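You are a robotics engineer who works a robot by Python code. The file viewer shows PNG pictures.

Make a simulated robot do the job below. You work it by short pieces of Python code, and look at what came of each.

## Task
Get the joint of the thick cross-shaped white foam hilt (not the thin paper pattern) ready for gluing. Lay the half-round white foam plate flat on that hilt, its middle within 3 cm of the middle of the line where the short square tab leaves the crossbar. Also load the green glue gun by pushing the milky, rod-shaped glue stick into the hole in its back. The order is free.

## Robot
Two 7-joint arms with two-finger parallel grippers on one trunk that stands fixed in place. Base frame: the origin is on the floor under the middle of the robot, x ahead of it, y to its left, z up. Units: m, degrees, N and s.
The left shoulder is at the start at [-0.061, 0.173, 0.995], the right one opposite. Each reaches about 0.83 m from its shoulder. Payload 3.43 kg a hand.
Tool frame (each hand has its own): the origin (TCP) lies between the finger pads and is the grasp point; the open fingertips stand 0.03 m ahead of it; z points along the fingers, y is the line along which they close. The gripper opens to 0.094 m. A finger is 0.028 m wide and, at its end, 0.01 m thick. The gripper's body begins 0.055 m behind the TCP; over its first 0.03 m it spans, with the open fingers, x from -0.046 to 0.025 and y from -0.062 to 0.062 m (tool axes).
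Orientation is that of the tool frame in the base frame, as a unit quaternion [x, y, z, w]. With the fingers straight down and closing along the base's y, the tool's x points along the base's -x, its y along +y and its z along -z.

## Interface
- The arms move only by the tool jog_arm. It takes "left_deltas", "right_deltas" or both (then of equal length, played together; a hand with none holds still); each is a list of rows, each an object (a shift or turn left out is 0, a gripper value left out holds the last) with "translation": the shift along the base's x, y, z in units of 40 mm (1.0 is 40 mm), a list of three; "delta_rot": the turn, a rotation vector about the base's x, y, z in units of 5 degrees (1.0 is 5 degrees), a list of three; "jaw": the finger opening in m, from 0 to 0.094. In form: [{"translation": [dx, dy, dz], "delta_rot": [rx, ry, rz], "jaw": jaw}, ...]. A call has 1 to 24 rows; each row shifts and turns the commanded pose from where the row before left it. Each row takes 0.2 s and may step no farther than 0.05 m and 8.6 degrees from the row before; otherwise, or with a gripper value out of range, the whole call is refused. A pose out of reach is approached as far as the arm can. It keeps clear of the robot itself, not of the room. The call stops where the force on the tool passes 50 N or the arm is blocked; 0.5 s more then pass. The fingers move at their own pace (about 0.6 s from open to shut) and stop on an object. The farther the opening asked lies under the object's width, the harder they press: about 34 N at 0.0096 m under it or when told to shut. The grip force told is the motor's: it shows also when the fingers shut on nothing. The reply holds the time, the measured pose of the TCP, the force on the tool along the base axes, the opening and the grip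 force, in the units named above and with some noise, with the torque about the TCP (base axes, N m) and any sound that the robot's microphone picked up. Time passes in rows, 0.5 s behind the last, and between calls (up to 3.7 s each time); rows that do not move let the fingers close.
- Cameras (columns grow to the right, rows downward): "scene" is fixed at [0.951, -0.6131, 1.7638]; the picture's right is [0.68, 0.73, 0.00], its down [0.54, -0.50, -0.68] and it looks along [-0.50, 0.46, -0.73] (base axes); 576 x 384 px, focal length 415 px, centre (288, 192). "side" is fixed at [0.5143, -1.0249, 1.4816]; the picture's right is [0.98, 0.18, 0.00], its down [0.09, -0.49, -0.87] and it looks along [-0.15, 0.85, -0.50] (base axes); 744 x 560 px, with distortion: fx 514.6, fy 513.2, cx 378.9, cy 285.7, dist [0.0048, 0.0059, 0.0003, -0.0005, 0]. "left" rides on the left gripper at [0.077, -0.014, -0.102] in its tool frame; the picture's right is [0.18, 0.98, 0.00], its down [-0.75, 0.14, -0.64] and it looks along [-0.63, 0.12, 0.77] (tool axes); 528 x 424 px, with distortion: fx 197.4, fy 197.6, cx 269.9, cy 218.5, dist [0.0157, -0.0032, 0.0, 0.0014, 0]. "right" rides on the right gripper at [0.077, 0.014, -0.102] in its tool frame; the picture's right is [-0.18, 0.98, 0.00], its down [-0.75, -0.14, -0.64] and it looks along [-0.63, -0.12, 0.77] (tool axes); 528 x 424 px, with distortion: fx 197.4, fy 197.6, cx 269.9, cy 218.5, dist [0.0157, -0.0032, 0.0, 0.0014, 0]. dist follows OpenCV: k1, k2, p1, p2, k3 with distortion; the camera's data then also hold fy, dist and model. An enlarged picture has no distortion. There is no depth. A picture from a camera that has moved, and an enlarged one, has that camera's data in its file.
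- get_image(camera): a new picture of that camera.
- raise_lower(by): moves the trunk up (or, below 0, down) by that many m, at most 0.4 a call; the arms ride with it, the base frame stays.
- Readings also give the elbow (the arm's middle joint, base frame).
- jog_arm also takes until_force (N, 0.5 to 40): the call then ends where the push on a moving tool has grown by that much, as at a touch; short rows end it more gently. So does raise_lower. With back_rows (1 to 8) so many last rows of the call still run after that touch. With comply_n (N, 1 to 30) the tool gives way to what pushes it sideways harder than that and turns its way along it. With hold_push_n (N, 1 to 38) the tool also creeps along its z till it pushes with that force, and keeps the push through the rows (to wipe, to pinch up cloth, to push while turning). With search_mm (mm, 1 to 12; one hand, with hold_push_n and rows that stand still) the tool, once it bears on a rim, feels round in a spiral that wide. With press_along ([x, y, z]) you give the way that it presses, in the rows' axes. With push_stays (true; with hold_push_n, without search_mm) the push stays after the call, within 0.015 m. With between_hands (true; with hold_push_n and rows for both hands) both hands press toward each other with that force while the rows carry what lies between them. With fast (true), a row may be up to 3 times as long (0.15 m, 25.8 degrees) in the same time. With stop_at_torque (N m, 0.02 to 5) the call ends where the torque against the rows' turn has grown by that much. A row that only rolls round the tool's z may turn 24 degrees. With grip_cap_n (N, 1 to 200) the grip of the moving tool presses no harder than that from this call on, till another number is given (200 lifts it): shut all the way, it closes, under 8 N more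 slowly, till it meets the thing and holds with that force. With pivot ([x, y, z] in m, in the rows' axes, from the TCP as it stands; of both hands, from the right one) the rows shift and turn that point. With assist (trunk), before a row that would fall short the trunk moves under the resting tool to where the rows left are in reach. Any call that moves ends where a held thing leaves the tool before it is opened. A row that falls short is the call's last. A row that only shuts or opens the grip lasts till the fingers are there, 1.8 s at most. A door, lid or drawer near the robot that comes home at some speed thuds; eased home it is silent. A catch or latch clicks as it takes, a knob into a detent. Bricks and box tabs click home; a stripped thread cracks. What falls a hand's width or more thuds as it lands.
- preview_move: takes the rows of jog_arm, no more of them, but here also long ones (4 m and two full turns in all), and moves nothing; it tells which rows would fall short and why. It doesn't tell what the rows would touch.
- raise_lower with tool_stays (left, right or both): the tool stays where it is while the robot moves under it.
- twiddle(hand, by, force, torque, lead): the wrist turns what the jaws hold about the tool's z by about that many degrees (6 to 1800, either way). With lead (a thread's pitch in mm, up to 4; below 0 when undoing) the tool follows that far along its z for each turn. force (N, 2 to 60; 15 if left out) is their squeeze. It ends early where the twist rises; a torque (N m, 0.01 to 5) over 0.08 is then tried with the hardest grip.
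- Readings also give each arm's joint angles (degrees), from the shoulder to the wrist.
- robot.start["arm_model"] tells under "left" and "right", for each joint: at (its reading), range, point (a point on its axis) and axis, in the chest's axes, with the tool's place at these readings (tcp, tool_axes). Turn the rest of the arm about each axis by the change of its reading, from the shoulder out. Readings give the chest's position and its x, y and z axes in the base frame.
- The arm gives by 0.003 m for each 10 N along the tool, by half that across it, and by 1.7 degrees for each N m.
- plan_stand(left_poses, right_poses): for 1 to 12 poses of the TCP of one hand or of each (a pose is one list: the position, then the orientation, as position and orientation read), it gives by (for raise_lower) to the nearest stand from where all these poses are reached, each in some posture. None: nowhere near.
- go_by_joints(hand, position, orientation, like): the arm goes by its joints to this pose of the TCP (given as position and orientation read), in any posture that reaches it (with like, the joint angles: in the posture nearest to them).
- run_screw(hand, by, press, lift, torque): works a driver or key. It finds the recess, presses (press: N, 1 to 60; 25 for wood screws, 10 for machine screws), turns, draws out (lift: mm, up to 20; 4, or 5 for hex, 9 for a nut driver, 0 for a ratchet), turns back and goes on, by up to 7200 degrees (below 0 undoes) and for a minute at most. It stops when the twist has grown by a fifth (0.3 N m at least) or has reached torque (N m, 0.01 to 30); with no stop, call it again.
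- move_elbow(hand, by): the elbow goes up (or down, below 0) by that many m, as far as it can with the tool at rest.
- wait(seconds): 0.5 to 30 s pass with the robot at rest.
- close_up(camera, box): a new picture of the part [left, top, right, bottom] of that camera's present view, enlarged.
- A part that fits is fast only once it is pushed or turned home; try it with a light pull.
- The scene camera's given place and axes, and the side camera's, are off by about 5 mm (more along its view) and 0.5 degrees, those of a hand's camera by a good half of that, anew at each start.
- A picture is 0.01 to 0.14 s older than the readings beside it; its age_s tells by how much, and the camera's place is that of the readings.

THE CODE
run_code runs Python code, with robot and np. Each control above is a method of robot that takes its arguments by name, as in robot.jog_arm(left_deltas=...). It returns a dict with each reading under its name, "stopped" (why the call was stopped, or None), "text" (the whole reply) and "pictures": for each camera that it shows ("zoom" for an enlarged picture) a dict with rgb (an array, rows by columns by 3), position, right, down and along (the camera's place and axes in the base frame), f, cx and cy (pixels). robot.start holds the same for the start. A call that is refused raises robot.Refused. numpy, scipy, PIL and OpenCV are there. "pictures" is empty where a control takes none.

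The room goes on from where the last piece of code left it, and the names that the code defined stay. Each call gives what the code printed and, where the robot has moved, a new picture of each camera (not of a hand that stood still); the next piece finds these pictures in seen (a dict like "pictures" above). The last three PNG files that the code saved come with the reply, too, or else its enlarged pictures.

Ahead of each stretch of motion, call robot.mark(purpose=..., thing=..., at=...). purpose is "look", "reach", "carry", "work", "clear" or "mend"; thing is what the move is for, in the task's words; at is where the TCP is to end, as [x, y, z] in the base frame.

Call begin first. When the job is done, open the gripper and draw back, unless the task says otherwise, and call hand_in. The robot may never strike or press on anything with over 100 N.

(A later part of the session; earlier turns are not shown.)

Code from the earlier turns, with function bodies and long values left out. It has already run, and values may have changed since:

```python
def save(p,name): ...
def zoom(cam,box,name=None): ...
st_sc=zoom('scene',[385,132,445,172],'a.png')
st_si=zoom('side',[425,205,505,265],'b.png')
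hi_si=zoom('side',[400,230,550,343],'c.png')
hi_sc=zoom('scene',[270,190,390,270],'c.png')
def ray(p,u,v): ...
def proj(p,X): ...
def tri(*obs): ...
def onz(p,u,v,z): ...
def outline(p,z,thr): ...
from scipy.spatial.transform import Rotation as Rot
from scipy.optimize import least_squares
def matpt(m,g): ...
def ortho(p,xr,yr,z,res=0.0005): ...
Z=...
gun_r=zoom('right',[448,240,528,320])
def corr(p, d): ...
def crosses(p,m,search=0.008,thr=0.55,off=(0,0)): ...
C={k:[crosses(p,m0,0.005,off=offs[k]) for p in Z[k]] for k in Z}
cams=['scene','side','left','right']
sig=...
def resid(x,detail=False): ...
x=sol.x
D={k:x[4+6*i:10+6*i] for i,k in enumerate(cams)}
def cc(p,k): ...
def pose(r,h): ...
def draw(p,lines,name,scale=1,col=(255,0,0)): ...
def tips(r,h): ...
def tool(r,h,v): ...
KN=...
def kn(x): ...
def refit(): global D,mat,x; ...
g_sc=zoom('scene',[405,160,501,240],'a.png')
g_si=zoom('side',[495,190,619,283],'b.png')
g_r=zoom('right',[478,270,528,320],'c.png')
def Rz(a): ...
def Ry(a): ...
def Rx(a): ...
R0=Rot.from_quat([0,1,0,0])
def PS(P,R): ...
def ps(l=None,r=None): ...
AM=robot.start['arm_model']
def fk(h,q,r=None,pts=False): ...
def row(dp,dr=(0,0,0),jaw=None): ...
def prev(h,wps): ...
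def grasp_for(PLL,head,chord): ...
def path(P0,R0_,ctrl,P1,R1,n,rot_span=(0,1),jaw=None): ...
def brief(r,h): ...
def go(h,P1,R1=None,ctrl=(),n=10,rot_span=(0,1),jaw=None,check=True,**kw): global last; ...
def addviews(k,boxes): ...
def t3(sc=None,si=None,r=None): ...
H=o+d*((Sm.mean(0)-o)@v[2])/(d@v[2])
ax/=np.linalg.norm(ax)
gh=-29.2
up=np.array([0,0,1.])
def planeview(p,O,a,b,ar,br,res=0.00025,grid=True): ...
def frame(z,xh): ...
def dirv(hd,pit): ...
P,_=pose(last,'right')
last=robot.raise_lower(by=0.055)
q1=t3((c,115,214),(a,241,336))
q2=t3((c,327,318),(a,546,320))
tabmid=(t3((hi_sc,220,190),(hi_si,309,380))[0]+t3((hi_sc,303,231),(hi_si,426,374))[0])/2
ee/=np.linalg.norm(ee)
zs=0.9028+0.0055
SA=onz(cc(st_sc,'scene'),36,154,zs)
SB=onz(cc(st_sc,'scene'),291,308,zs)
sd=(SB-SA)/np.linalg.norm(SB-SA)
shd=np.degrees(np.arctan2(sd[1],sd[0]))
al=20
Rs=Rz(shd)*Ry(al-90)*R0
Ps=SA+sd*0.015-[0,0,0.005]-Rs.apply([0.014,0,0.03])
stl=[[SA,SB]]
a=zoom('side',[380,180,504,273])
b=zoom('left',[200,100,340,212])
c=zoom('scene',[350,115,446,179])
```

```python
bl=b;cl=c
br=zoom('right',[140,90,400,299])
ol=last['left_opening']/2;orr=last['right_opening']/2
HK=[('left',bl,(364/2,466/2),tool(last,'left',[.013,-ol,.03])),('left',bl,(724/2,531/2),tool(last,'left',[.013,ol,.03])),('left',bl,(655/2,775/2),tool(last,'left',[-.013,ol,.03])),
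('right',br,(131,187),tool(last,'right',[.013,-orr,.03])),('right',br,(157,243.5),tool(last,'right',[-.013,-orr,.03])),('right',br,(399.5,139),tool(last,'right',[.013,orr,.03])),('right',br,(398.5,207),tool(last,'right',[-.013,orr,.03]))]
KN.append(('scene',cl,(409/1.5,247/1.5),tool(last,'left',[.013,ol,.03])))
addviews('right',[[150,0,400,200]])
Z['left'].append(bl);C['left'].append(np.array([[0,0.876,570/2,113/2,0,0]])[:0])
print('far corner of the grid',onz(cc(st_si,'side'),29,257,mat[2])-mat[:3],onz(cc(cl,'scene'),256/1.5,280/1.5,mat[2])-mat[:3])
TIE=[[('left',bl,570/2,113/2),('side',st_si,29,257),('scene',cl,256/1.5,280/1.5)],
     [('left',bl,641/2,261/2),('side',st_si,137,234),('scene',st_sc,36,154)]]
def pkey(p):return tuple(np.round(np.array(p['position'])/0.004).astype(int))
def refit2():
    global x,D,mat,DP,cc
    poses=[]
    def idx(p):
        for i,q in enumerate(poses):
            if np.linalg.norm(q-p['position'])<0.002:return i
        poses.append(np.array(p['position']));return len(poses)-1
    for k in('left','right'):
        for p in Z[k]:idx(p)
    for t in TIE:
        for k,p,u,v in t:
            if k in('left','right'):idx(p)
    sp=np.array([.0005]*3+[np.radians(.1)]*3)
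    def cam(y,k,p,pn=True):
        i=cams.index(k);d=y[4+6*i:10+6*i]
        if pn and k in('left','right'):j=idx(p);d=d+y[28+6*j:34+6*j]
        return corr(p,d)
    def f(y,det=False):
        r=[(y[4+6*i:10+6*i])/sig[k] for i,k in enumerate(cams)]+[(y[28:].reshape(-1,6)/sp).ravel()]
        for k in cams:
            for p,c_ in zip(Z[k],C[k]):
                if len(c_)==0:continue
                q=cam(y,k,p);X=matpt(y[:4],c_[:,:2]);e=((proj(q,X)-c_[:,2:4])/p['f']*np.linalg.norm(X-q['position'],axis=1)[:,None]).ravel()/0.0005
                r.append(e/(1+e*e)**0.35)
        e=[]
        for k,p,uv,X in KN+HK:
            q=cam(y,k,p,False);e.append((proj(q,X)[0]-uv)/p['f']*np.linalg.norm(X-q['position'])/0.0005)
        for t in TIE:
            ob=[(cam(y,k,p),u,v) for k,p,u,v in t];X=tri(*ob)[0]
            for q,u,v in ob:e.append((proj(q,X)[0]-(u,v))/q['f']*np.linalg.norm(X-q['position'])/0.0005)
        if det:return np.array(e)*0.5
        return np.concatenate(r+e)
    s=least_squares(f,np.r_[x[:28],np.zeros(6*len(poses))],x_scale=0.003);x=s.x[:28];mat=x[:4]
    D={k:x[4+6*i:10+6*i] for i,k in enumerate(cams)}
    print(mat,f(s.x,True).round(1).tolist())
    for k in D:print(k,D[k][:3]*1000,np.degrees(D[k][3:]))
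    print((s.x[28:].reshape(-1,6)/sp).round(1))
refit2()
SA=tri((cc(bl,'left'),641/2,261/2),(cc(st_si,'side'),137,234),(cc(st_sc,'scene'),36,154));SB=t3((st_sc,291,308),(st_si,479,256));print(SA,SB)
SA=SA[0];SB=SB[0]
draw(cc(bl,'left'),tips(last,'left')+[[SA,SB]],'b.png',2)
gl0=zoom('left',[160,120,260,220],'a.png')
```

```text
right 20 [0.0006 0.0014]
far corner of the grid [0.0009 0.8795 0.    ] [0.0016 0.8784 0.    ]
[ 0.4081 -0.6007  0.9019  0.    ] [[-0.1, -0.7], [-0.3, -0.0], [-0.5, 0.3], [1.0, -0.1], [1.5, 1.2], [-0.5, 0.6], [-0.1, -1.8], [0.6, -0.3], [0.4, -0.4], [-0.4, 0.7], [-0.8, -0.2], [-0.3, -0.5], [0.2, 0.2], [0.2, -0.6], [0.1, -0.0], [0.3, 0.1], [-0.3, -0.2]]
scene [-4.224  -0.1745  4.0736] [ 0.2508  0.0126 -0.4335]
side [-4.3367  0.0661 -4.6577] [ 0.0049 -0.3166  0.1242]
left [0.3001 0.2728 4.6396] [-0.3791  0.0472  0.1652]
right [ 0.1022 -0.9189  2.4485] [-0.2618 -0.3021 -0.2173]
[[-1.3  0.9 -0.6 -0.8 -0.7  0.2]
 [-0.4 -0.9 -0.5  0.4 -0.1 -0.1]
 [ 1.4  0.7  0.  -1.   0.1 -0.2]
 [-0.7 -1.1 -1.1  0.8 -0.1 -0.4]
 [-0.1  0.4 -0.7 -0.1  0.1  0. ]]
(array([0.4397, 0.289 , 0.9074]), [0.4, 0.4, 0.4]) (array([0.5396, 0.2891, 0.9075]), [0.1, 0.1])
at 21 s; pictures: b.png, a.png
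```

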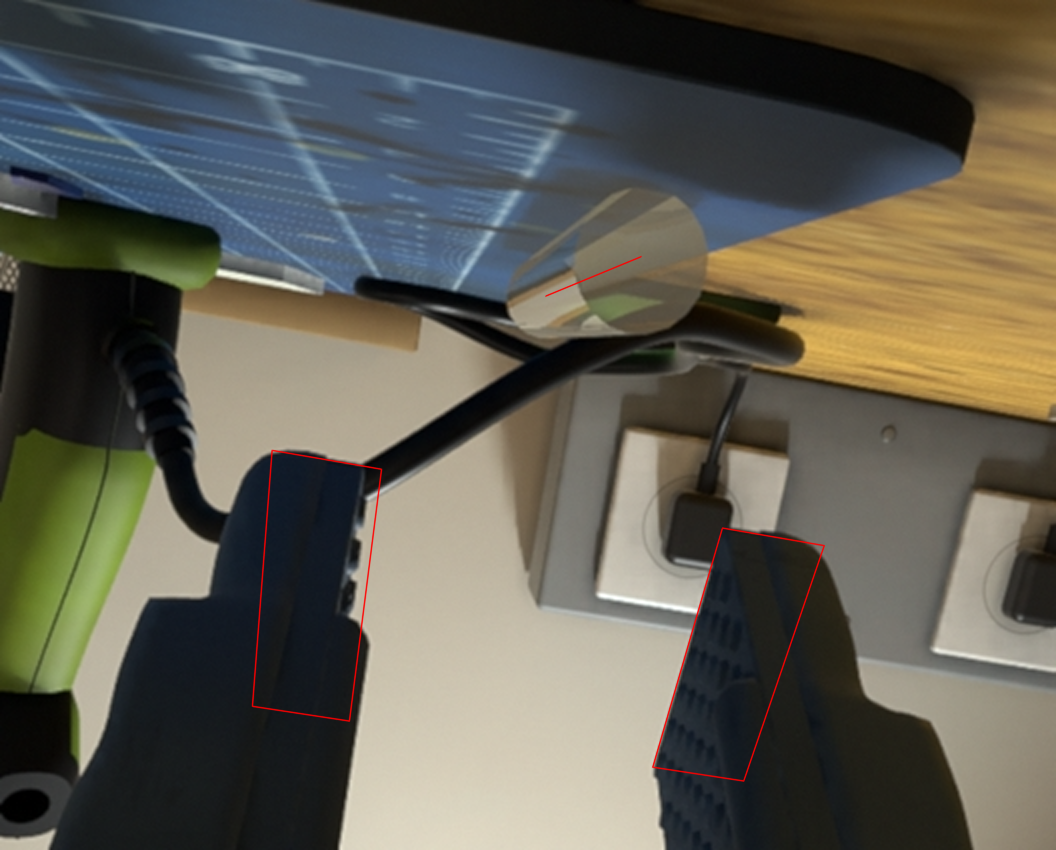

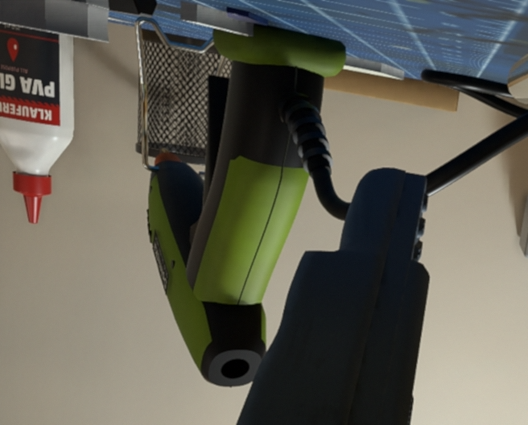

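```python
sd=np.array([1.,0,0]);Rs=Ry(al-90)*R0
Ps=np.array([SA[0]+0.016,0.289,0.9022])-Rs.apply([0.014,0,0.03]);print(Ps)
Ri=Rz(gh)*Ry(al+25.2-90)*R0;tipl=Rs.inv().apply(SB-Ps)
print(prev('left',[(Ps,Rs),(Ps+[0.01,0,.10],Rs)]+[(H+dd*ax-Ri.apply(tipl),Ri) for dd in(-.03,0,.03,.075)])['text'])
go('left',Ps,Rs,n=6,jaw=0.024,until_force=3)
print(tool(last,'left',[.014,0,.03]))
c=zoom('scene',[365,125,437,173]);draw(cc(c,'scene'),tips(last,'left')+[[SA,SB]],'c.png',1.5)
```

```text
[0.4323 0.289  0.9256]
left hand would fall short: row 4, 5, 6 (row 4: joint 1 at its end (1 is at the shoulder); short by 0.022 m and 0.0 degrees; another posture of the arm reaches the last pose; with assist the robot looks for a place from which the rows are in reach)
t 23.2 stopped: None
  left_position [0.4321, 0.2899, 0.9265]
  left_orientation [0.001, 0.819, 0.003, 0.574]
  left_force [-0.5, 0.1, -0.3]
  left_wrist_torque [-0.02, 0.0, -0.03]
  left_opening 0.0242
  left_finger_force 0.1
  left_joint angles [-92.3, -83.2, -92.0, 136.7, -163.7, 53.8, 66.4]
  left_elbow [0.016, 0.4854, 0.9745]
  left joints allow a turn about the tool's z of [240.0, -100.0]
  err mm [-0.1718  0.9     0.8837] deg [ 0.3473 -0.0497  0.1033]
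[0.4555 0.2901 0.9031]
at 23 s; pictures: scene, left, side, c.png
```

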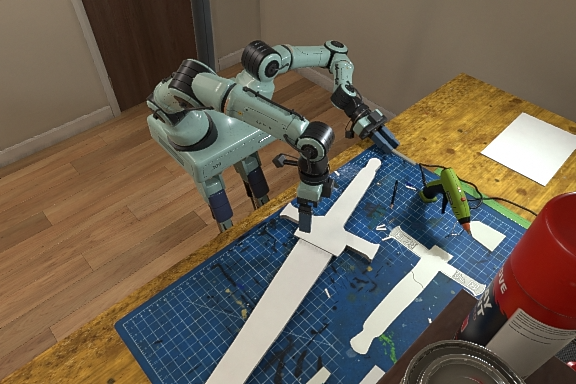

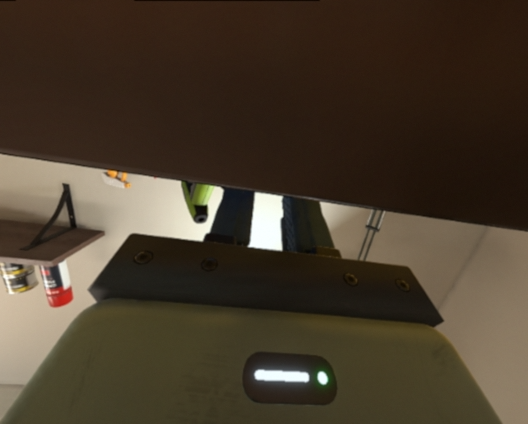

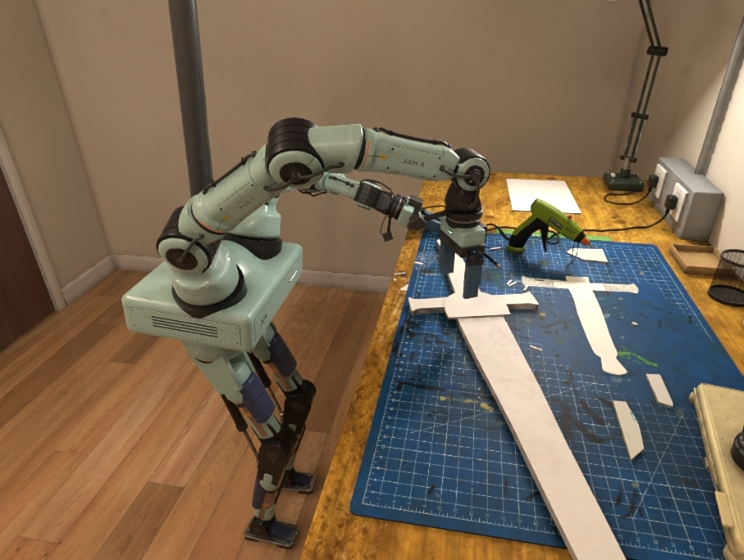

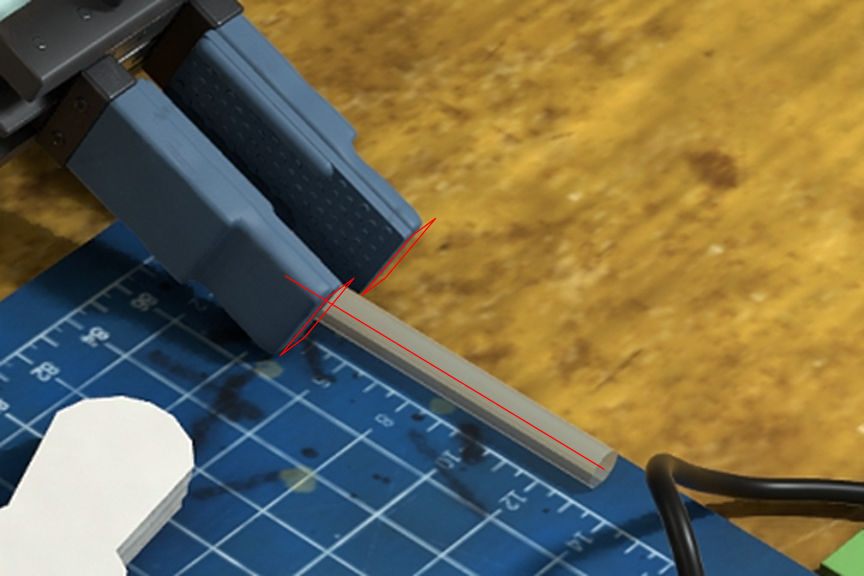

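```python
last=robot.jog_arm(left_deltas=[row([0,-0.0009,-0.0008],jaw=0.0),row([0,0,0],jaw=0.0),row([0,0,0]),row([0,0,0])],grip_cap_n=35);brief(last,'left')
print(tool(last,'left',[.014,0,.03]))
c=zoom('scene',[365,125,437,173]);draw(cc(c,'scene'),[[SA,SB]],'c.png',1.5)
Hn=tri((cc(gl0,'left'),235,369),(cc(g_r,'right'),415,259));print(Hn,H)
N=t3((g_sc,368,359),(g_si,585,344))[0]
Sm=np.array([N,t3((g_sc,316,135),(g_si,386,122))[0],t3((g_sc,322,148),(g_si,401,133))[0],t3((g_sc,270,41),(g_si,260,54),(g_r,421,308))[0],t3((g_sc,355,273),(g_si,526,246))[0],t3((g_sc,241,257),(g_si,304,371),(gun_r,168,177))[0],Hn[0]])
v=np.linalg.svd(Sm-Sm.mean(0))[2];print(v[2],np.degrees(np.arctan2(v[2][1],v[2][0])),(Sm-Sm.mean(0))@v[2])
H=Hn[0];ax=(N-H)/np.linalg.norm(N-H);print(ax,np.degrees(np.arctan2(ax[1],ax[0])),np.degrees(np.arcsin(ax[2])))
P,R=pose(last,'left');tipl=R.inv().apply(SB-P);sdl=R.inv().apply(sd);print(tipl,sdl)
ins=[(H+dd*ax-Ri.apply(tipl),Ri) for dd in(-.03,0,.03,.075)]
print(ins[0][0])
for via in ([0,0,.06],[0,0,.10],[0,0,.14],[0,0,.18],[-.02,0,.14],[-.02,-.02,.18]):
  for fr in(0,0.5,1):
    Rm=Rot.from_rotvec((Ri*R.inv()).as_rotvec()*fr)*R
    print(via,fr,prev('left',[(P+[0,0,.04],R),(P+via,Rm)]+ins)['text'][:110])
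```

```text
t 24.0 stopped: None
  left_position [0.4322, 0.2896, 0.9266]
  left_orientation [0.0, 0.819, 0.004, 0.574]
  left_force [-0.2, 1.0, 3.4]
  left_mean force [-0.68, 0.79, 2.84]
  left_wrist_torque [0.0, 0.0, 0.02]
  left_opening 0.0094
  left_finger_force 33.9
  left_joint angles [-92.4, -83.4, -92.0, 136.7, -164.0, 54.0, 66.4]
  left_elbow [0.016, 0.4854, 0.9745]
  right_mean force [0.13, 0.07, 0.19]
  left joints allow a turn about the tool's z of [240.0, -100.0]
[0.4556 0.2899 0.9032]
(array([0.6652, 0.1929, 1.0379]), [0.6, 0.6]) [0.6663 0.1913 1.0392]
[0.4881 0.8728 0.0004] 60.78391858324324 [ 0.0009  0.0002  0.0011  0.0002 -0.0019 -0.     -0.0005]
[ 0.7955 -0.435  -0.4219] -28.672226777102935 -24.95207868379693
[-0.0187 -0.0011  0.1075] [-0.3412 -0.0046  0.94  ]
[0.5642 0.2503 1.1136]
[0, 0, 0.06] 0 left hand would fall short: row 4, 5, 6 (row 4: joint 1 at its end (1 is at the shoulder); short by 0.021 m an
[0, 0, 0.06] 0.5 left hand would fall short: row 4, 5, 6 (row 4: joint 1 at its end (1 is at the shoulder); short by 0.022 m an
[0, 0, 0.06] 1 left hand would fall short: row 4, 5, 6 (row 4: joint 1 at its end (1 is at the shoulder); short by 0.021 m an
[0, 0, 0.1] 0 left hand would fall short: row 4, 5, 6 (row 4: joint 1 at its end (1 is at the shoulder); short by 0.022 m an
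[0, 0, 0.1] 0.5 left hand would fall short: row 4, 5, 6 (row 4: joint 1 at its end (1 is at the shoulder); short by 0.022 m an
[0, 0, 0.1] 1 left hand would fall short: row 4, 5, 6 (row 4: joint 1 at its end (1 is at the shoulder); short by 0.021 m an
[0, 0, 0.14] 0 left hand would fall short: row 4, 5, 6 (row 4: joint 1 at its end (1 is at the shoulder); short by 0.022 m an
[0, 0, 0.14] 0.5 left hand would fall short: row 4, 5, 6 (row 4: joint 1 at its end (1 is at the shoulder); short by 0.021 m an
[0, 0, 0.14] 1 left hand would fall short: row 4, 5, 6 (row 4: joint 1 at its end (1 is at the shoulder); short by 0.021 m an
[0, 0, 0.18] 0 left hand would fall short: row 4, 5, 6 (row 4: joint 1 at its end (1 is at the shoulder); short by 0.021 m an
[0, 0, 0.18] 0.5 left hand would fall short: row 4, 5, 6 (row 4: joint 1 at its end (1 is at the shoulder); short by 0.021 m an
[0, 0, 0.18] 1 left hand would fall short: row 4, 5, 6 (row 4: joint 1 at its end (1 is at the shoulder); short by 0.021 m an
[-0.02, 0, 0.14] 0 left hand would fall short: row 4, 5, 6 (row 4: joint 1 at its end (1 is at the shoulder); short by 0.021 m an
[-0.02, 0, 0.14] 0.5 left hand would fall short: row 4, 5, 6 (row 4: joint 1 at its end (1 is at the shoulder); short by 0.022 m an
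[-0.02, 0, 0.14] 1 left hand would fall short: row 4, 5, 6 (row 4: joint 1 at its end (1 is at the shoulder); short by 0.021 m an
[-0.02, -0.02, 0.18] 0 left hand would fall short: row 4, 5, 6 (row 4: joint 1 at its end (1 is at the shoulder); short by 0.021 m an
[-0.02, -0.02, 0.18] 0.5 left hand would fall short: row 4, 5, 6 (row 4: joint 1 at its end (1 is at the shoulder); short by 0.022 m an
[-0.02, -0.02, 0.18] 1 left hand would fall short: row 4, 5, 6 (row 4: joint 1 at its end (1 is at the shoulder); short by 0.021 m an
at 24 s; pictures: scene, left, side, c.png
```

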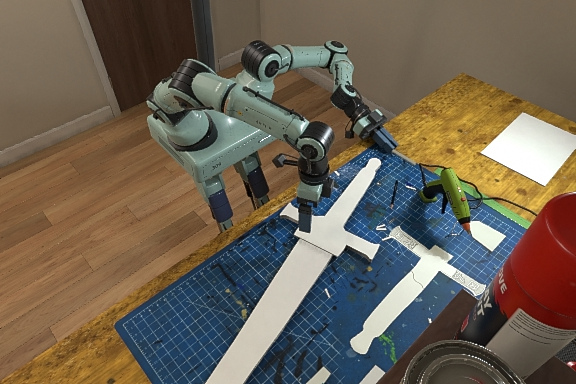

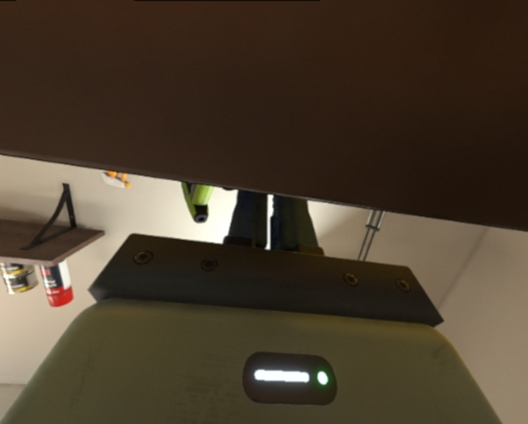

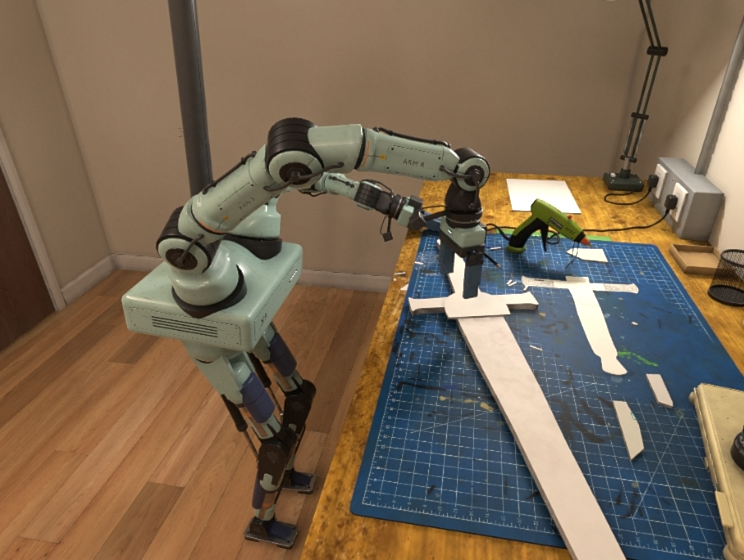

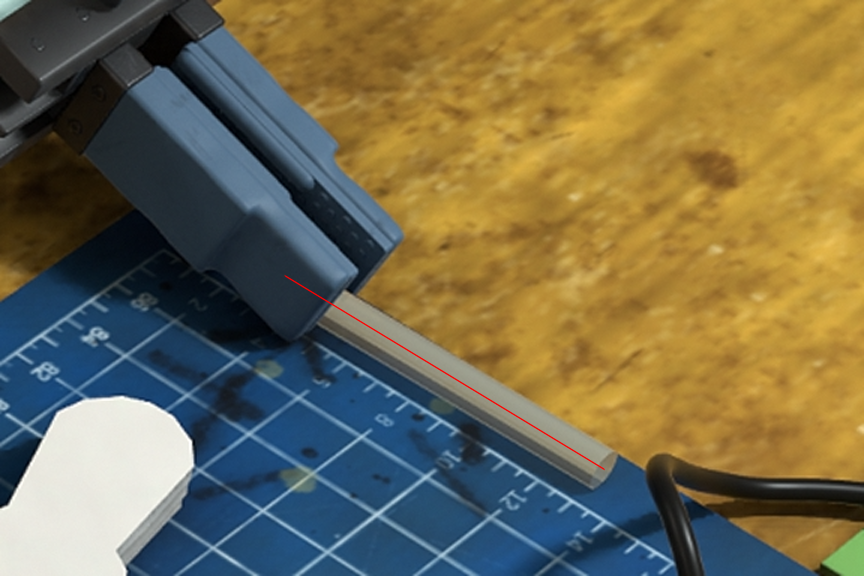

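```python
def ik(h,P,R,q0,w=0.0005):
    rg=np.array(AM[h]['range']);q0=np.clip(np.array(q0,float),rg[:,0]+1,rg[:,1]-1)
    def f(q):
        p,r=fk(h,q);return np.r_[(p-P)*10,(r*R.inv()).as_rotvec(),w*np.radians(q-q0)]
    s=least_squares(f,q0,bounds=(rg[:,0],rg[:,1]));return s.x,np.linalg.norm(s.fun[:6])
P,R=pose(last,'left');q=np.array(last['left_joint angles'])
print(fk('left',q)[0]-P)
Plift=P+[0.0,0,0.12];Rl=Ry(al+8-90)*R0
for t in np.linspace(0,1,6)[1:]:
    q,e_=ik('left',P+(Plift-P)*t,Rot.from_rotvec((Rl*R.inv()).as_rotvec()*t)*R,q)
print(q,e_);qlift=q
Ppre=H-0.05*ax-Ri.apply(tipl)
rng=np.random.default_rng(0);sols=[]
for i in range(60):
    q0=[rng.uniform(-40,40),50,rng.uniform(-140,140),55,rng.uniform(-160,160),rng.choice([-60,60]),rng.uniform(-170,170)]
    qq,e_=ik('left',Ppre,Ri,q0)
    if e_<1e-3:sols.append(qq)
def swing(qa,qb):
    T_=[];
    for t in np.linspace(0,1,21):
        p,r=fk('left',qa+(qb-qa)*t);T_.append(np.r_[p,p+r.apply(tipl)])
    T_=np.array(T_);return T_,np.linalg.norm(np.diff(T_[:,3:],axis=0),axis=1).sum()
out=sorted([(swing(qlift,s)[1],i) for i,s in enumerate(sols)])
for L,i in out[:14]:print(round(L,3),sols[i].round(0),fk('left',sols[i],pts=True)[0][3])
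print(swing(qlift,sols[out[0][1]])[0][::2])
```

```text
[-0.0006 -0.0006 -0.0002]
[ -94.0865  -61.8871  -72.1078  132.6327 -126.2354   57.4284   62.4729] 9.060727578864357e-08
0.443 [-15.  21. -32.  80.  35.  45. -66.] [0.1366 0.2557 1.3211]
0.448 [ -37.   33.  -72.   80. -117.  -58.  100.] [0.164  0.1849 1.315 ]
0.452 [-10.  20. -24.  80.  30.  44. -63.] [0.1339 0.2657 1.3195]
0.453 [ -36.   33.  -71.   80. -118.  -58.  100.] [0.1627 0.1875 1.3158]
0.464 [-30.  27. -57.  80.  51.  52. -75.] [0.1496 0.217  1.3218]
0.473 [ -35.   31.  -66.   80. -122.  -55.  102.] [0.1579 0.1976 1.3185]
0.482 [-33.  29. -62.  80.  55.  54. -77.] [0.1541 0.206  1.3203]
0.483 [ -34.   30.  -64.   80. -123.  -55.  103.] [0.156  0.2019 1.3194]
0.488 [-34.  29. -64.  80.  56.  54. -77.] [0.1553 0.2032 1.3198]
0.493 [-34.  30. -65.  80.  57.  55. -78.] [0.1566 0.2004 1.3192]
0.494 [ -33.   29.  -62.   80. -125.  -54.  103.] [0.154  0.2066 1.3203]
0.536 [-37.  34. -73.  80.  64.  59. -81.] [0.1656 0.1815 1.3139]
0.568 [ 22.  19.  19.  80.   6.  41. -47.] [0.1251 0.3124 1.304 ]
0.577 [ -25.   24.  -47.   80. -136.  -49.  109.] [0.1433 0.2345 1.3225]
[[0.4322 0.2896 1.0466 0.5359 0.2885 1.0127]
 [0.4146 0.3413 1.0562 0.5118 0.3482 1.0073]
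 [0.3941 0.3743 1.0744 0.484  0.3854 1.0136]
 [0.3778 0.3884 1.0976 0.4609 0.3997 1.0279]
 [0.3707 0.3858 1.1216 0.4487 0.3939 1.0458]
 [0.3757 0.3704 1.1427 0.4503 0.3725 1.0632]
 [0.3933 0.3466 1.1575 0.4662 0.3405 1.0765]
 [0.4222 0.3191 1.1635 0.4946 0.3035 1.0834]
 [0.4599 0.2925 1.1596 0.5327 0.2667 1.0826]
 [0.5031 0.2711 1.1455 0.5774 0.2353 1.0741]
 [0.5483 0.259  1.122  0.6255 0.2146 1.059 ]]
at 24 s; pictures: none, as the robot has not moved
```

```python
gh=-29.0;ax=dirv(gh,25.0)
Ri=Rz(gh)*Ry(al+25.0-90)*R0;Ppre=H-0.05*ax-Ri.apply(tipl)
robot.mark(purpose='carry',thing='glue stick',at=list(map(float,Ppre)))
go('left',P+[0.02,-0.01,0.12],Rl,ctrl=[P+[0,0,0.06]],n=7,rot_span=(0.2,1))
b=zoom('left',[200,100,340,212],'b.png')
qlift=np.array(last['left_joint angles']);best=[]
for q1 in range(-30,10,5):
    qq,e_=ik('left',Ppre,Ri,[q1,21,-32+1.5*(q1+15),80,35-(q1+15),45,-66+.6*(q1+15)]);T_,L=swing(qlift,qq);best.append((L,qq,T_))
L,qq,T_=min(best,key=lambda t:t[0]);print(L,qq.round(0));print(T_[::4])
if last['stopped'] is None and last['left_opening']>0.008 and T_[:,5].min()>0.99:
    last=robot.go_by_joints(hand='left',position=list(map(float,Ppre)),orientation=list(map(float,Ri.as_quat())),like=list(map(float,qq)));brief(last,'left')
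    print(last['chest position'])
```

```text
t 25.9 stopped: None
  left_position [0.4513, 0.2779, 1.0449]
  left_orientation [-0.001, 0.856, -0.005, 0.517]
  left_force [0.1, -0.8, -0.5]
  left_wrist_torque [0.0, 0.04, -0.02]
  left_opening 0.0094
  left_finger_force 33.8
  left_joint angles [-96.5, -53.7, -78.4, 129.9, -128.8, 50.9, 70.7]
  left_elbow [0.0429, 0.4772, 1.1463]
  left joints allow a turn about the tool's z of [300.0, -120.0]
  err mm [-0.9 -1.7 -1.7] deg [-0.5501 -0.2616 -0.1969]
0.4408812905214967 [-20.  22. -40.  80.  39.  46. -69.]
[[0.4518 0.2786 1.0451 0.5557 0.2769 1.0119]
 [0.4148 0.37   1.0686 0.5043 0.3848 1.008 ]
 [0.3886 0.3865 1.1091 0.4649 0.3994 1.0322]
 [0.4053 0.3507 1.1414 0.4763 0.3485 1.0586]
 [0.4649 0.297  1.1474 0.5369 0.2732 1.069 ]
 [0.5481 0.259  1.1218 0.6256 0.2148 1.059 ]]
t 30.8 stopped: None
  left_position [0.5466, 0.2585, 1.1217]
  left_orientation [0.231, 0.894, -0.095, 0.372]
  left_force [-0.3, 0.6, 0.1]
  left_wrist_torque [0.03, 0.0, 0.01]
  left_opening 0.0094
  left_finger_force 34.2
  left_joint angles [-17.3, 20.7, -35.0, 80.5, 36.6, 45.1, -67.1]
  left_elbow [0.1358, 0.2564, 1.3238]
[-0.0576, 0.0005, 1.0564]
at 31 s; pictures: scene, left, side, b.png
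```

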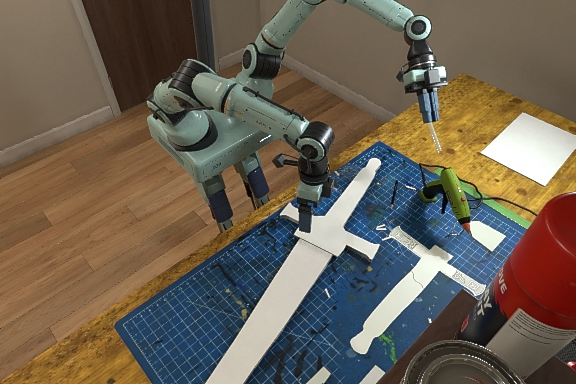

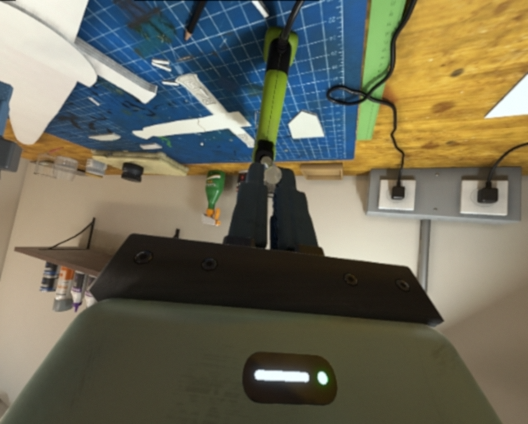

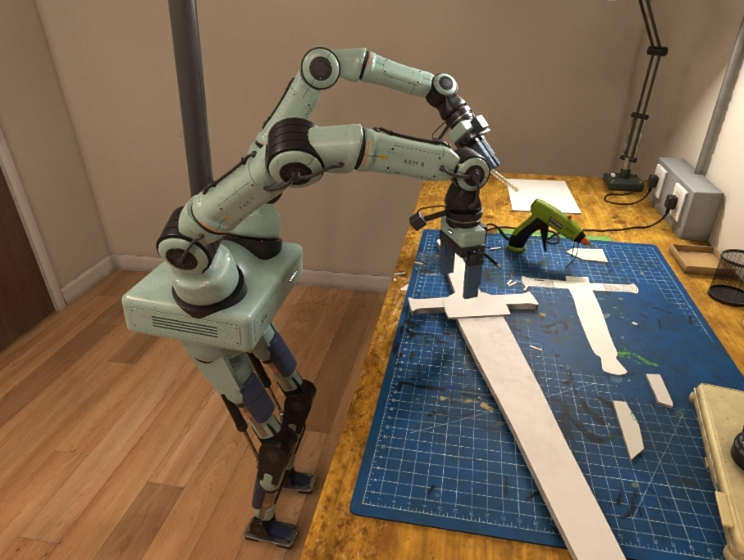

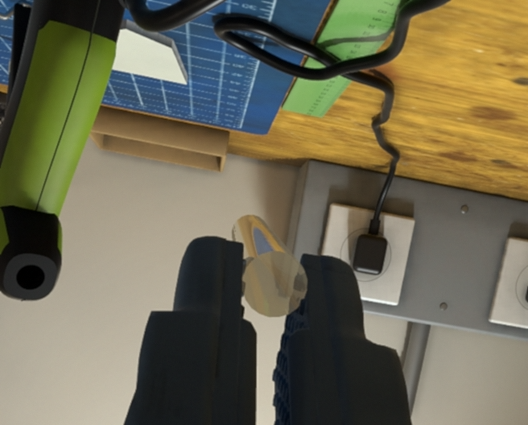

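```python
gl1=b
P,R=pose(last,'left');tipw=P+R.apply(tipl);sdw=R.apply(sdl)
def ring(Cn,a,r):
    u=np.cross(a,up);u/=np.linalg.norm(u);w=np.cross(u,a);t=np.linspace(0,2*np.pi,33)[:,None];return Cn+r*(np.cos(t)*u+np.sin(t)*w)
def model():
    P,R=pose(last,'left');t=P+R.apply(tipl);d=R.apply(sdl)
    return [[t-0.1*d,t],ring(t,d,.0055),ring(t-0.1*d,d,.0055),ring(H,ax,.0065),[H,H+0.171*ax]]
s_si=zoom('side',[475,155,599,248]);draw(cc(s_si,'side'),model(),'a.png',1.5)
s_sc=zoom('scene',[400,110,496,190]);draw(cc(s_sc,'scene'),model(),'c.png',2)
s_l=zoom('left',[225,120,313,190]);draw(cc(s_l,'left'),model(),'b.png',2)
print(tri((cc(gl1,'left'),30,277),(cc(gl0,'left'),235,369),(cc(g_r,'right'),415,259)))
```

```text
(array([0.6654, 0.1931, 1.038 ]), [0.5, 0.4, 0.8])
at 31 s; pictures: a.png, c.png, b.png
```

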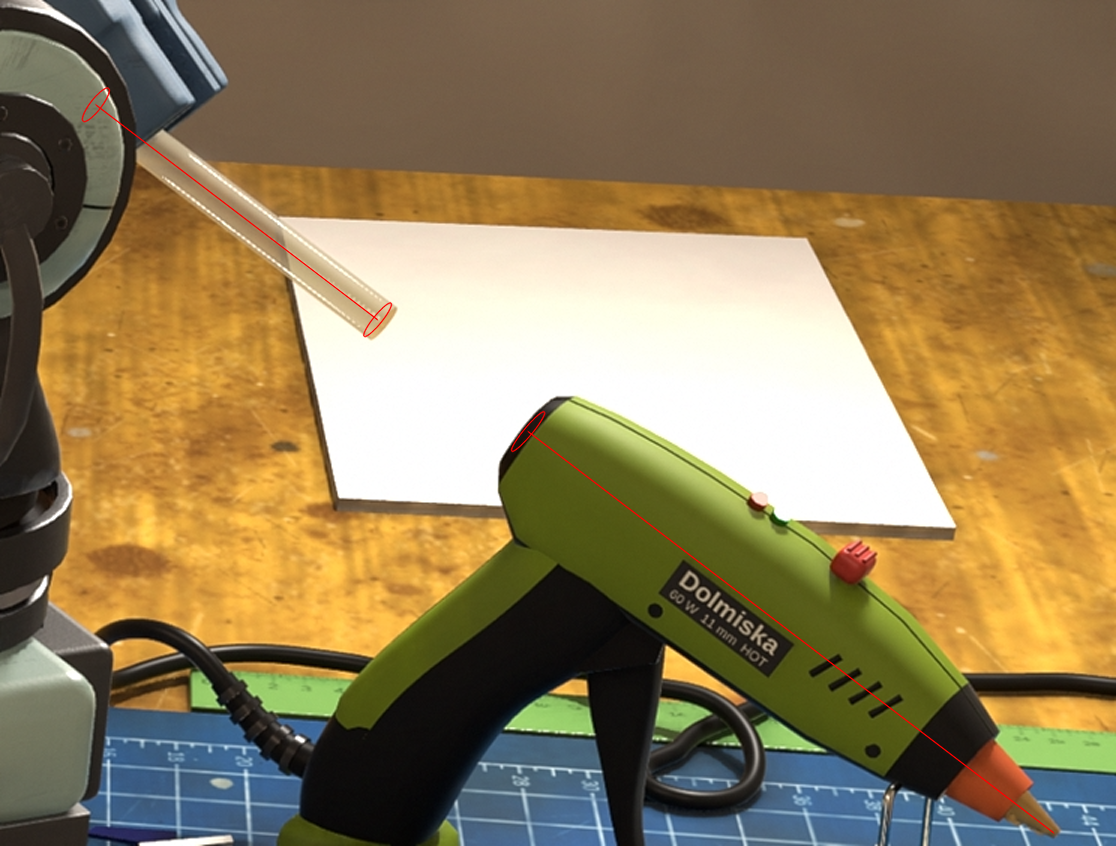

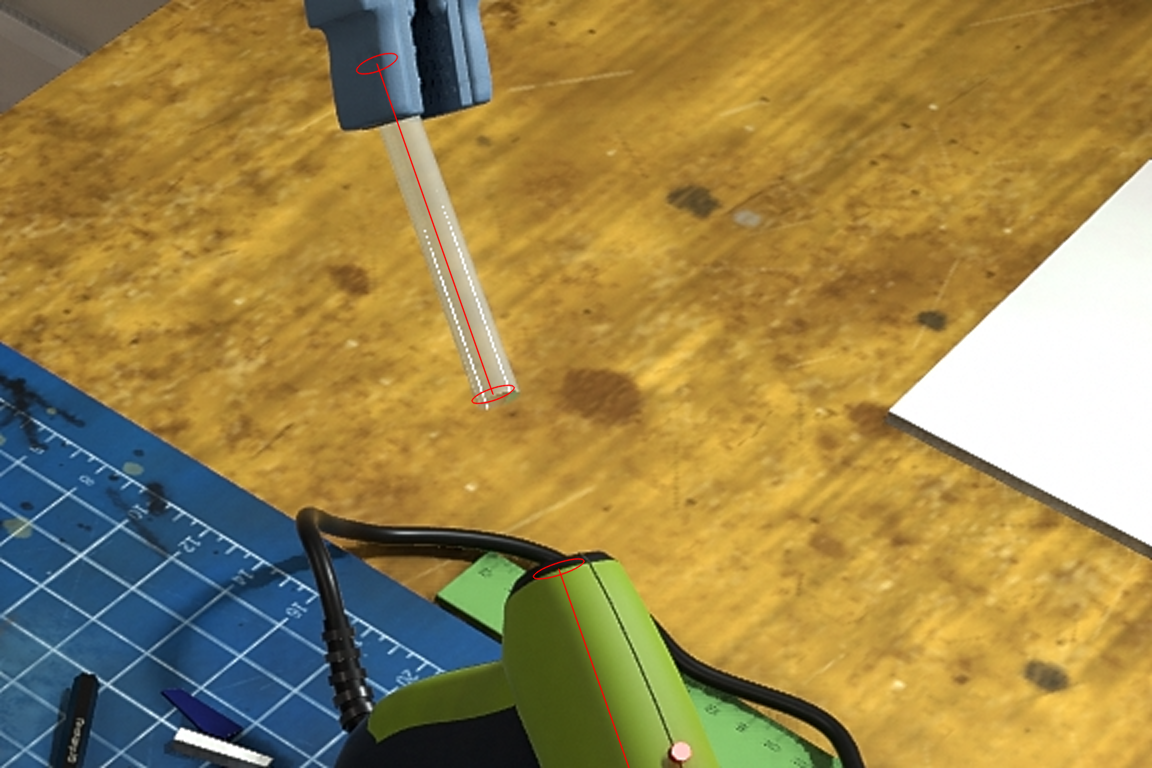

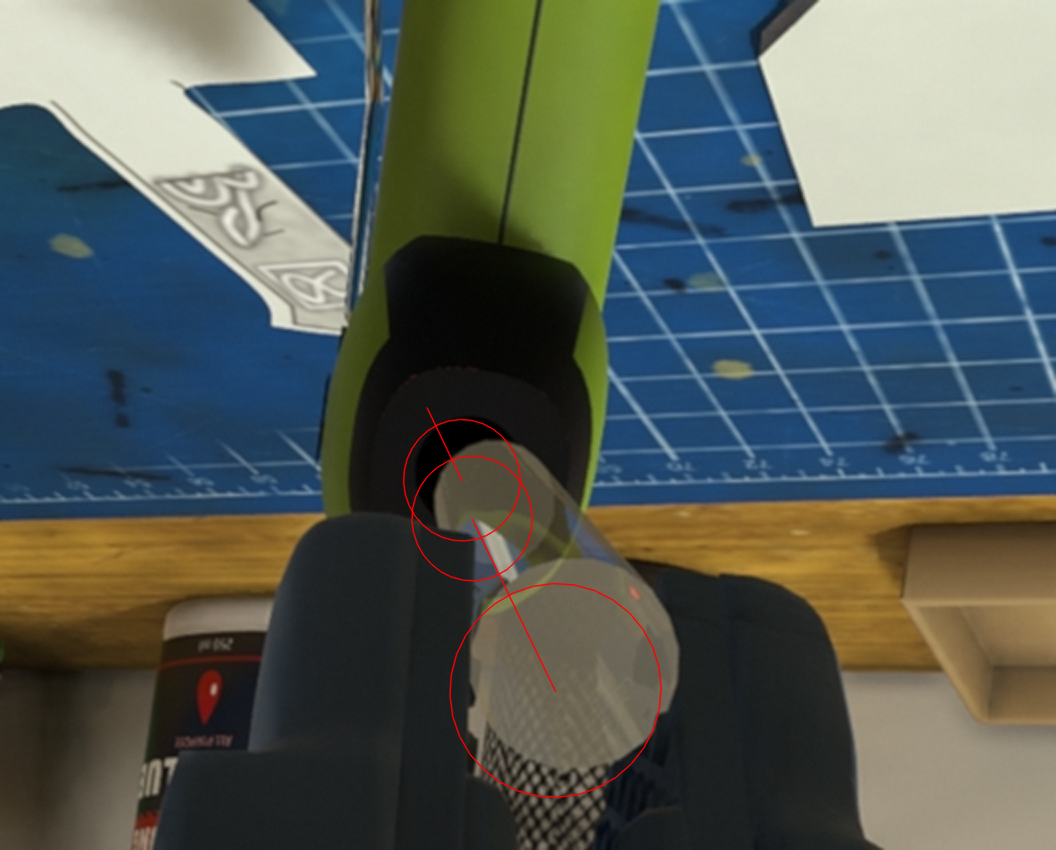

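```python
from scipy.spatial import cKDTree
def box(x_,y_,z_,s=0.005):
    g=[np.linspace(a,b_,max(2,int(abs(b_-a)/s)+1)) for a,b_ in(x_,y_,z_)];return np.stack(np.meshgrid(*g),-1).reshape(-1,3)
def hand(h,o):
    cy=0.016 if h=='right' else -0.016
    p=[box((-.014,.014),(s*o/2,s*(o/2+.01)),(.005,.03),.003) for s in(1,-1)]+[box((-.016,.016),(s*o/2,s*(o/2+.017)),(-.055,.005)) for s in(1,-1)]
    p+=[box((-.025,.025),(-.054,.054),(-.1,-.053),.008),box((-.046,-.02),(-.018,.018),(-.095,-.055),.008),box((-.037,.037),(-.037,.037),(-.245,-.1),.012),box((.068,.106),(cy-.016,cy+.016),(-.13,-.09),.008),box((.03,.08),(cy-.006,cy+.006),(-.135,-.11),.008)]
    return np.vstack(p)
fw=dirv(gh,0);ng=np.array([-fw[1],fw[0],0]);O=np.array([H[0],H[1],0.902])
hax=np.sin(np.radians(29))*fw+np.cos(np.radians(29))*up;Hc=O-0.018*fw+0.054*up
def seg(a,b_,r,n=15):return [(O+(a[0]+(b_[0]-a[0])*t)/1000*fw+(a[1]+(b_[1]-a[1])*t)/1000*up,r/1000) for t in np.linspace(0,1,n)]
GUN={'trigger':seg((37,72),(43,40),9)+seg((43,40),(48,20),6),'barrel':seg((15,125),(120,82),22),'cable':seg((-50,25),(-80,42),7)+seg((-80,42),(-105,52),4),'base':seg((-40,4),(-15,4),16)}
PLh,RLh=pose(last,'left');LT=cKDTree(np.vstack([PLh+RLh.apply(hand('left',.01)),[tipw-t*sdw for t in np.linspace(0,.1,20)]]))
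def clear(P,R,o):
    X=P+R.apply(hand('right',o));t=cKDTree(X)
    return dict(z=round(X[:,2].min(),3),left=round(LT.query(X)[0].min(),3),**{k:round(min(t.query(c_)[0]-r for c_,r in v),3) for k,v in GUN.items()})
zd=dirv(50,16);Rh=frame(zd,hax);Ph=Hc-0.015*zd
print(Ph,{k:float(v) for k,v in clear(Ph,Rh,0.056).items()})
XL=H+0.078*ax-Ri.apply(tipl)+Ri.apply(hand('left',.03));print('left at full depth',cKDTree(XL).query(Ph+Rh.apply(hand('right',.04)))[0].min())
Pn,Rn=pose(last,'right');Ppr=Ph-0.055*zd;ctrl=[Pn+[0.005,0.06,0.06],Ppr-0.09*zd+[0,0,0.03]]
rows=path(Pn,Rn,ctrl,Ppr,Rh,24,jaw=0.056);print(max(np.linalg.norm(r['delta_rot']) for r in rows)*5,(Rh*Rn.inv()).as_rotvec())
print(robot.preview_move(right_deltas=rows)['text'])
p_,r_=Pn.copy(),Rn;q=np.array(last['right_joint angles'])
for i,r in enumerate(rows):
    p_=p_+np.array(r['translation'])*.04;r_=Rot.from_rotvec(np.radians(np.array(r['delta_rot'])*5))*r_;q,e_=ik('right',p_,r_,q)
    if i%3==2:print(p_,{k:float(v) for k,v in clear(p_,r_,.07).items()},q.round(0),round(e_,4))
print(prev('right',[(Ppr,Rh),(Ph+0.01*zd,Rh)])['text'])
```

```text
[0.6402 0.1905 0.9601] {'z': 0.922, 'left': 0.06, 'trigger': 0.01, 'barrel': 0.043, 'cable': 0.019, 'base': 0.011}
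left at full depth 0.049040468990115715
8.145418703567259 [-1.0785 -1.4749  2.4147]
every row is in reach
[ 0.5058 -0.1028  1.0181] {'z': 0.981, 'left': 0.259, 'trigger': 0.297, 'barrel': 0.269, 'cable': 0.305, 'base': 0.3} [ -9.  38.  14.  73. -38.  71.  -9.] 0.0
[ 0.5142 -0.062   1.0322] {'z': 0.986, 'left': 0.219, 'trigger': 0.276, 'barrel': 0.242, 'cable': 0.278, 'base': 0.275} [-15.  35.  14.  82. -52.  61. -13.] 0.0
[ 0.5258 -0.0196  1.0351] {'z': 0.984, 'left': 0.195, 'trigger': 0.222, 'barrel': 0.2, 'cable': 0.245, 'base': 0.242} [-20.  35.  13.  90. -69.  49. -15.] 0.0
[0.5396 0.0221 1.0305] {'z': 0.975, 'left': 0.167, 'trigger': 0.173, 'barrel': 0.144, 'cable': 0.2, 'base': 0.198} [-23.  36.  10.  96. -93.  39. -11.] 0.0
[0.5554 0.0621 1.0206] {'z': 0.965, 'left': 0.119, 'trigger': 0.134, 'barrel': 0.099, 'cable': 0.151, 'base': 0.156} [ -20.   40.   11.   98. -125.   32.   -3.] 0.0
[0.5734 0.0997 1.0061] {'z': 0.954, 'left': 0.082, 'trigger': 0.108, 'barrel': 0.068, 'cable': 0.103, 'base': 0.116} [ -12.   46.   18.   95. -157.   28.   -1.] 0.0
[0.594  0.1339 0.9872] {'z': 0.942, 'left': 0.059, 'trigger': 0.07, 'barrel': 0.05, 'cable': 0.059, 'base': 0.069} [   8.   64.   48.   84. -164.   18.  -43.] 0.0
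[0.6063 0.15   0.9753] {'z': 0.934, 'left': 0.064, 'trigger': 0.044, 'barrel': 0.052, 'cable': 0.036, 'base': 0.045} [   8.   70.   50.   75. -164.    6.  -59.] 0.0
every row is in reach
at 31 s; pictures: scene, side
```

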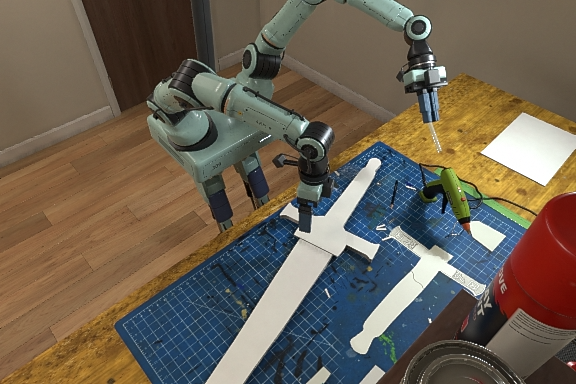

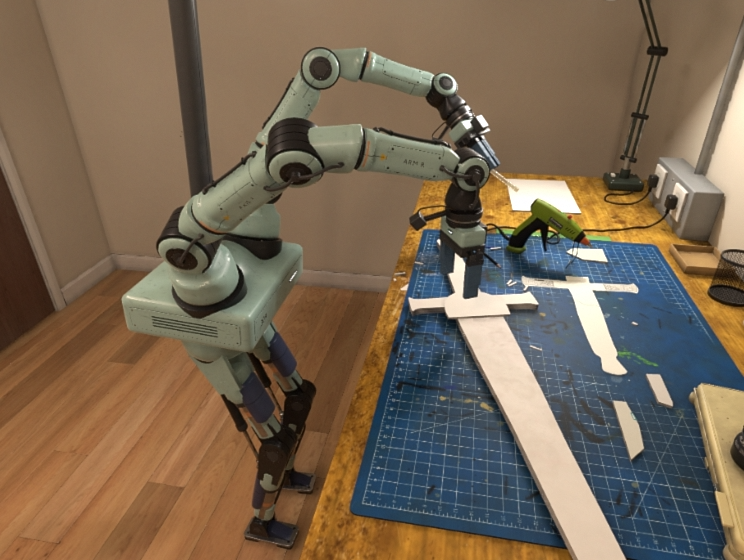

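```python
qn=np.array(last['right_joint angles']);cand=[]
for q3 in range(-10,60,10):
  for q5,q6,q7 in[(-70,-30,-150),(110,30,30),(-160,10,-60)]:
    qq,e_=ik('right',Ppr,Rh,[-15+q3*.5,55,q3,75,q5,q6,q7])
    if e_>1e-3:continue
    tr=[fk('right',qn+(qq-qn)*t) for t in np.linspace(0,1,17)];Pt=np.array([t[0] for t in tr])
    cl_=[clear(*t,.094) for t in tr];mn={k:float(min(c_[k] for c_ in cl_)) for k in cl_[0]}
    L=np.linalg.norm(np.diff(Pt,axis=0),axis=1).sum();cand.append((L,qq,Pt))
    print(qq.round(0),fk('right',qq,pts=True)[0][3],round(L,3),mn)
print(min(cand,key=lambda t:t[0])[2][::2])
```

```text
[ -17.   59.    2.   75.  -61.  -25. -125.] [ 0.2648 -0.1378  1.1896] 0.347 {'z': 0.899, 'left': 0.06, 'trigger': 0.044, 'barrel': 0.025, 'cable': 0.036, 'base': 0.048}
[-17.  59.   2.  75. 119.  25.  55.] [ 0.2648 -0.1378  1.1897] 0.389 {'z': 0.929, 'left': 0.04, 'trigger': 0.038, 'barrel': 0.02, 'cable': 0.036, 'base': 0.048}
[   8.   70.   50.   75. -164.    6.  -59.] [ 0.2891 -0.2204  1.1047] 0.406 {'z': 0.899, 'left': 0.057, 'trigger': 0.043, 'barrel': 0.016, 'cable': 0.036, 'base': 0.048}
[ -13.   59.    9.   75.  -62.  -22. -129.] [ 0.2693 -0.152   1.1826] 0.342 {'z': 0.896, 'left': 0.06, 'trigger': 0.044, 'barrel': 0.027, 'cable': 0.036, 'base': 0.048}
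[-13.  59.   9.  75. 118.  22.  51.] [ 0.2693 -0.152   1.1827] 0.394 {'z': 0.929, 'left': 0.041, 'trigger': 0.039, 'barrel': 0.019, 'cable': 0.036, 'base': 0.048}
[   8.   70.   50.   75. -164.    6.  -59.] [ 0.2891 -0.2204  1.1047] 0.406 {'z': 0.899, 'left': 0.057, 'trigger': 0.043, 'barrel': 0.016, 'cable': 0.036, 'base': 0.048}
[  -9.   60.   16.   75.  -62.  -19. -134.] [ 0.2733 -0.1648  1.1745] 0.337 {'z': 0.893, 'left': 0.06, 'trigger': 0.044, 'barrel': 0.03, 'cable': 0.036, 'base': 0.048}
[ -9.  60.  15.  75. 118.  19.  46.] [ 0.2733 -0.1648  1.1746] 0.401 {'z': 0.929, 'left': 0.044, 'trigger': 0.039, 'barrel': 0.019, 'cable': 0.036, 'base': 0.048}
[   8.   70.   50.   75. -164.    6.  -59.] [ 0.2891 -0.2204  1.1047] 0.406 {'z': 0.899, 'left': 0.057, 'trigger': 0.043, 'barrel': 0.016, 'cable': 0.036, 'base': 0.048}
[  -6.   60.   21.   75.  -61.  -16. -139.] [ 0.2765 -0.1751  1.1666] 0.332 {'z': 0.89, 'left': 0.06, 'trigger': 0.044, 'barrel': 0.033, 'cable': 0.036, 'base': 0.048}
[ -6.  60.  21.  75. 119.  16.  41.] [ 0.2764 -0.1751  1.1667] 0.408 {'z': 0.929, 'left': 0.046, 'trigger': 0.04, 'barrel': 0.018, 'cable': 0.036, 'base': 0.048}
[   8.   70.   50.   75. -164.    6.  -59.] [ 0.2891 -0.2204  1.1047] 0.406 {'z': 0.899, 'left': 0.057, 'trigger': 0.043, 'barrel': 0.016, 'cable': 0.036, 'base': 0.048}
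[  -4.   61.   25.   75.  -59.  -14. -144.] [ 0.2787 -0.1826  1.1599] 0.329 {'z': 0.888, 'left': 0.06, 'trigger': 0.044, 'barrel': 0.036, 'cable': 0.036, 'base': 0.048}
[ -4.  61.  25.  75. 121.  14.  36.] [ 0.2787 -0.1826  1.16  ] 0.415 {'z': 0.929, 'left': 0.048, 'trigger': 0.04, 'barrel': 0.019, 'cable': 0.036, 'base': 0.048}
[   8.   70.   50.   75. -164.    6.  -59.] [ 0.2891 -0.2205  1.1047] 0.406 {'z': 0.899, 'left': 0.057, 'trigger': 0.043, 'barrel': 0.017, 'cable': 0.036, 'base': 0.048}
[  -2.   62.   28.   75.  -57.  -12. -148.] [ 0.2802 -0.1878  1.1548] 0.326 {'z': 0.886, 'left': 0.06, 'trigger': 0.044, 'barrel': 0.038, 'cable': 0.036, 'base': 0.048}
[ -2.  62.  28.  75. 123.  12.  32.] [ 0.2802 -0.1878  1.1548] 0.421 {'z': 0.929, 'left': 0.046, 'trigger': 0.04, 'barrel': 0.019, 'cable': 0.036, 'base': 0.048}
[   8.   70.   50.   75. -163.    6.  -60.] [ 0.2892 -0.2206  1.1043] 0.405 {'z': 0.898, 'left': 0.057, 'trigger': 0.043, 'barrel': 0.017, 'cable': 0.036, 'base': 0.048}
[  -1.   63.   30.   75.  -56.  -11. -151.] [ 0.2813 -0.1914  1.1509] 0.324 {'z': 0.884, 'left': 0.06, 'trigger': 0.044, 'barrel': 0.04, 'cable': 0.036, 'base': 0.048}
[ -1.  63.  30.  75. 124.  11.  29.] [ 0.2813 -0.1914  1.1509] 0.426 {'z': 0.929, 'left': 0.045, 'trigger': 0.04, 'barrel': 0.02, 'cable': 0.036, 'base': 0.048}
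[   9.   70.   51.   75. -162.    6.  -61.] [ 0.2892 -0.2208  1.1039] 0.403 {'z': 0.898, 'left': 0.057, 'trigger': 0.043, 'barrel': 0.017, 'cable': 0.036, 'base': 0.048}
[[ 0.5041 -0.1213  1.0027]
 [ 0.5347 -0.0939  0.9811]
 [ 0.5617 -0.0628  0.9645]
 [ 0.584  -0.0286  0.9532]
 [ 0.601   0.008   0.9472]
 [ 0.6119  0.0457  0.9466]
 [ 0.6164  0.083   0.9513]
 [ 0.6144  0.1183  0.9611]
 [ 0.6063  0.15    0.9753]]
at 31 s; pictures: none, as the robot has not moved
```

```python
robot.mark(purpose='reach',thing='green glue gun',at=list(map(float,Ph)))
go('right',Ppr,Rh,ctrl=ctrl,n=24,jaw=0.056)
print(last['chest position'],last['left_position'])
rb=zoom('right',[150,40,400,240],'b.png');a=zoom('side',[460,165,620,285],'a.png');c=zoom('scene',[370,140,505,230],'c.png')
```

```text
t 36.1 stopped: None
  right_position [0.6083, 0.1502, 0.9749]
  right_orientation [0.785, 0.147, 0.466, -0.381]
  right_force [-0.1, -0.1, -0.3]
  right_wrist_torque [-0.01, -0.01, 0.01]
  right_opening 0.0577
  right_finger_force 0.1
  right_joint angles [8.4, 70.4, 50.5, 74.6, -161.4, 5.9, -61.7]
  right_elbow [0.2914, -0.2216, 1.1038]
  right joints allow a turn about the tool's z of [330.0, -110.0]
  err mm [ 2.0498  0.1679 -0.3946] deg [-0.0675 -0.0953 -0.0909]
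[-0.0561, 0.0017, 1.0565] [0.5468, 0.2584, 1.1216]
at 36 s; pictures: scene, right, side, b.png, a.png, c.png
```

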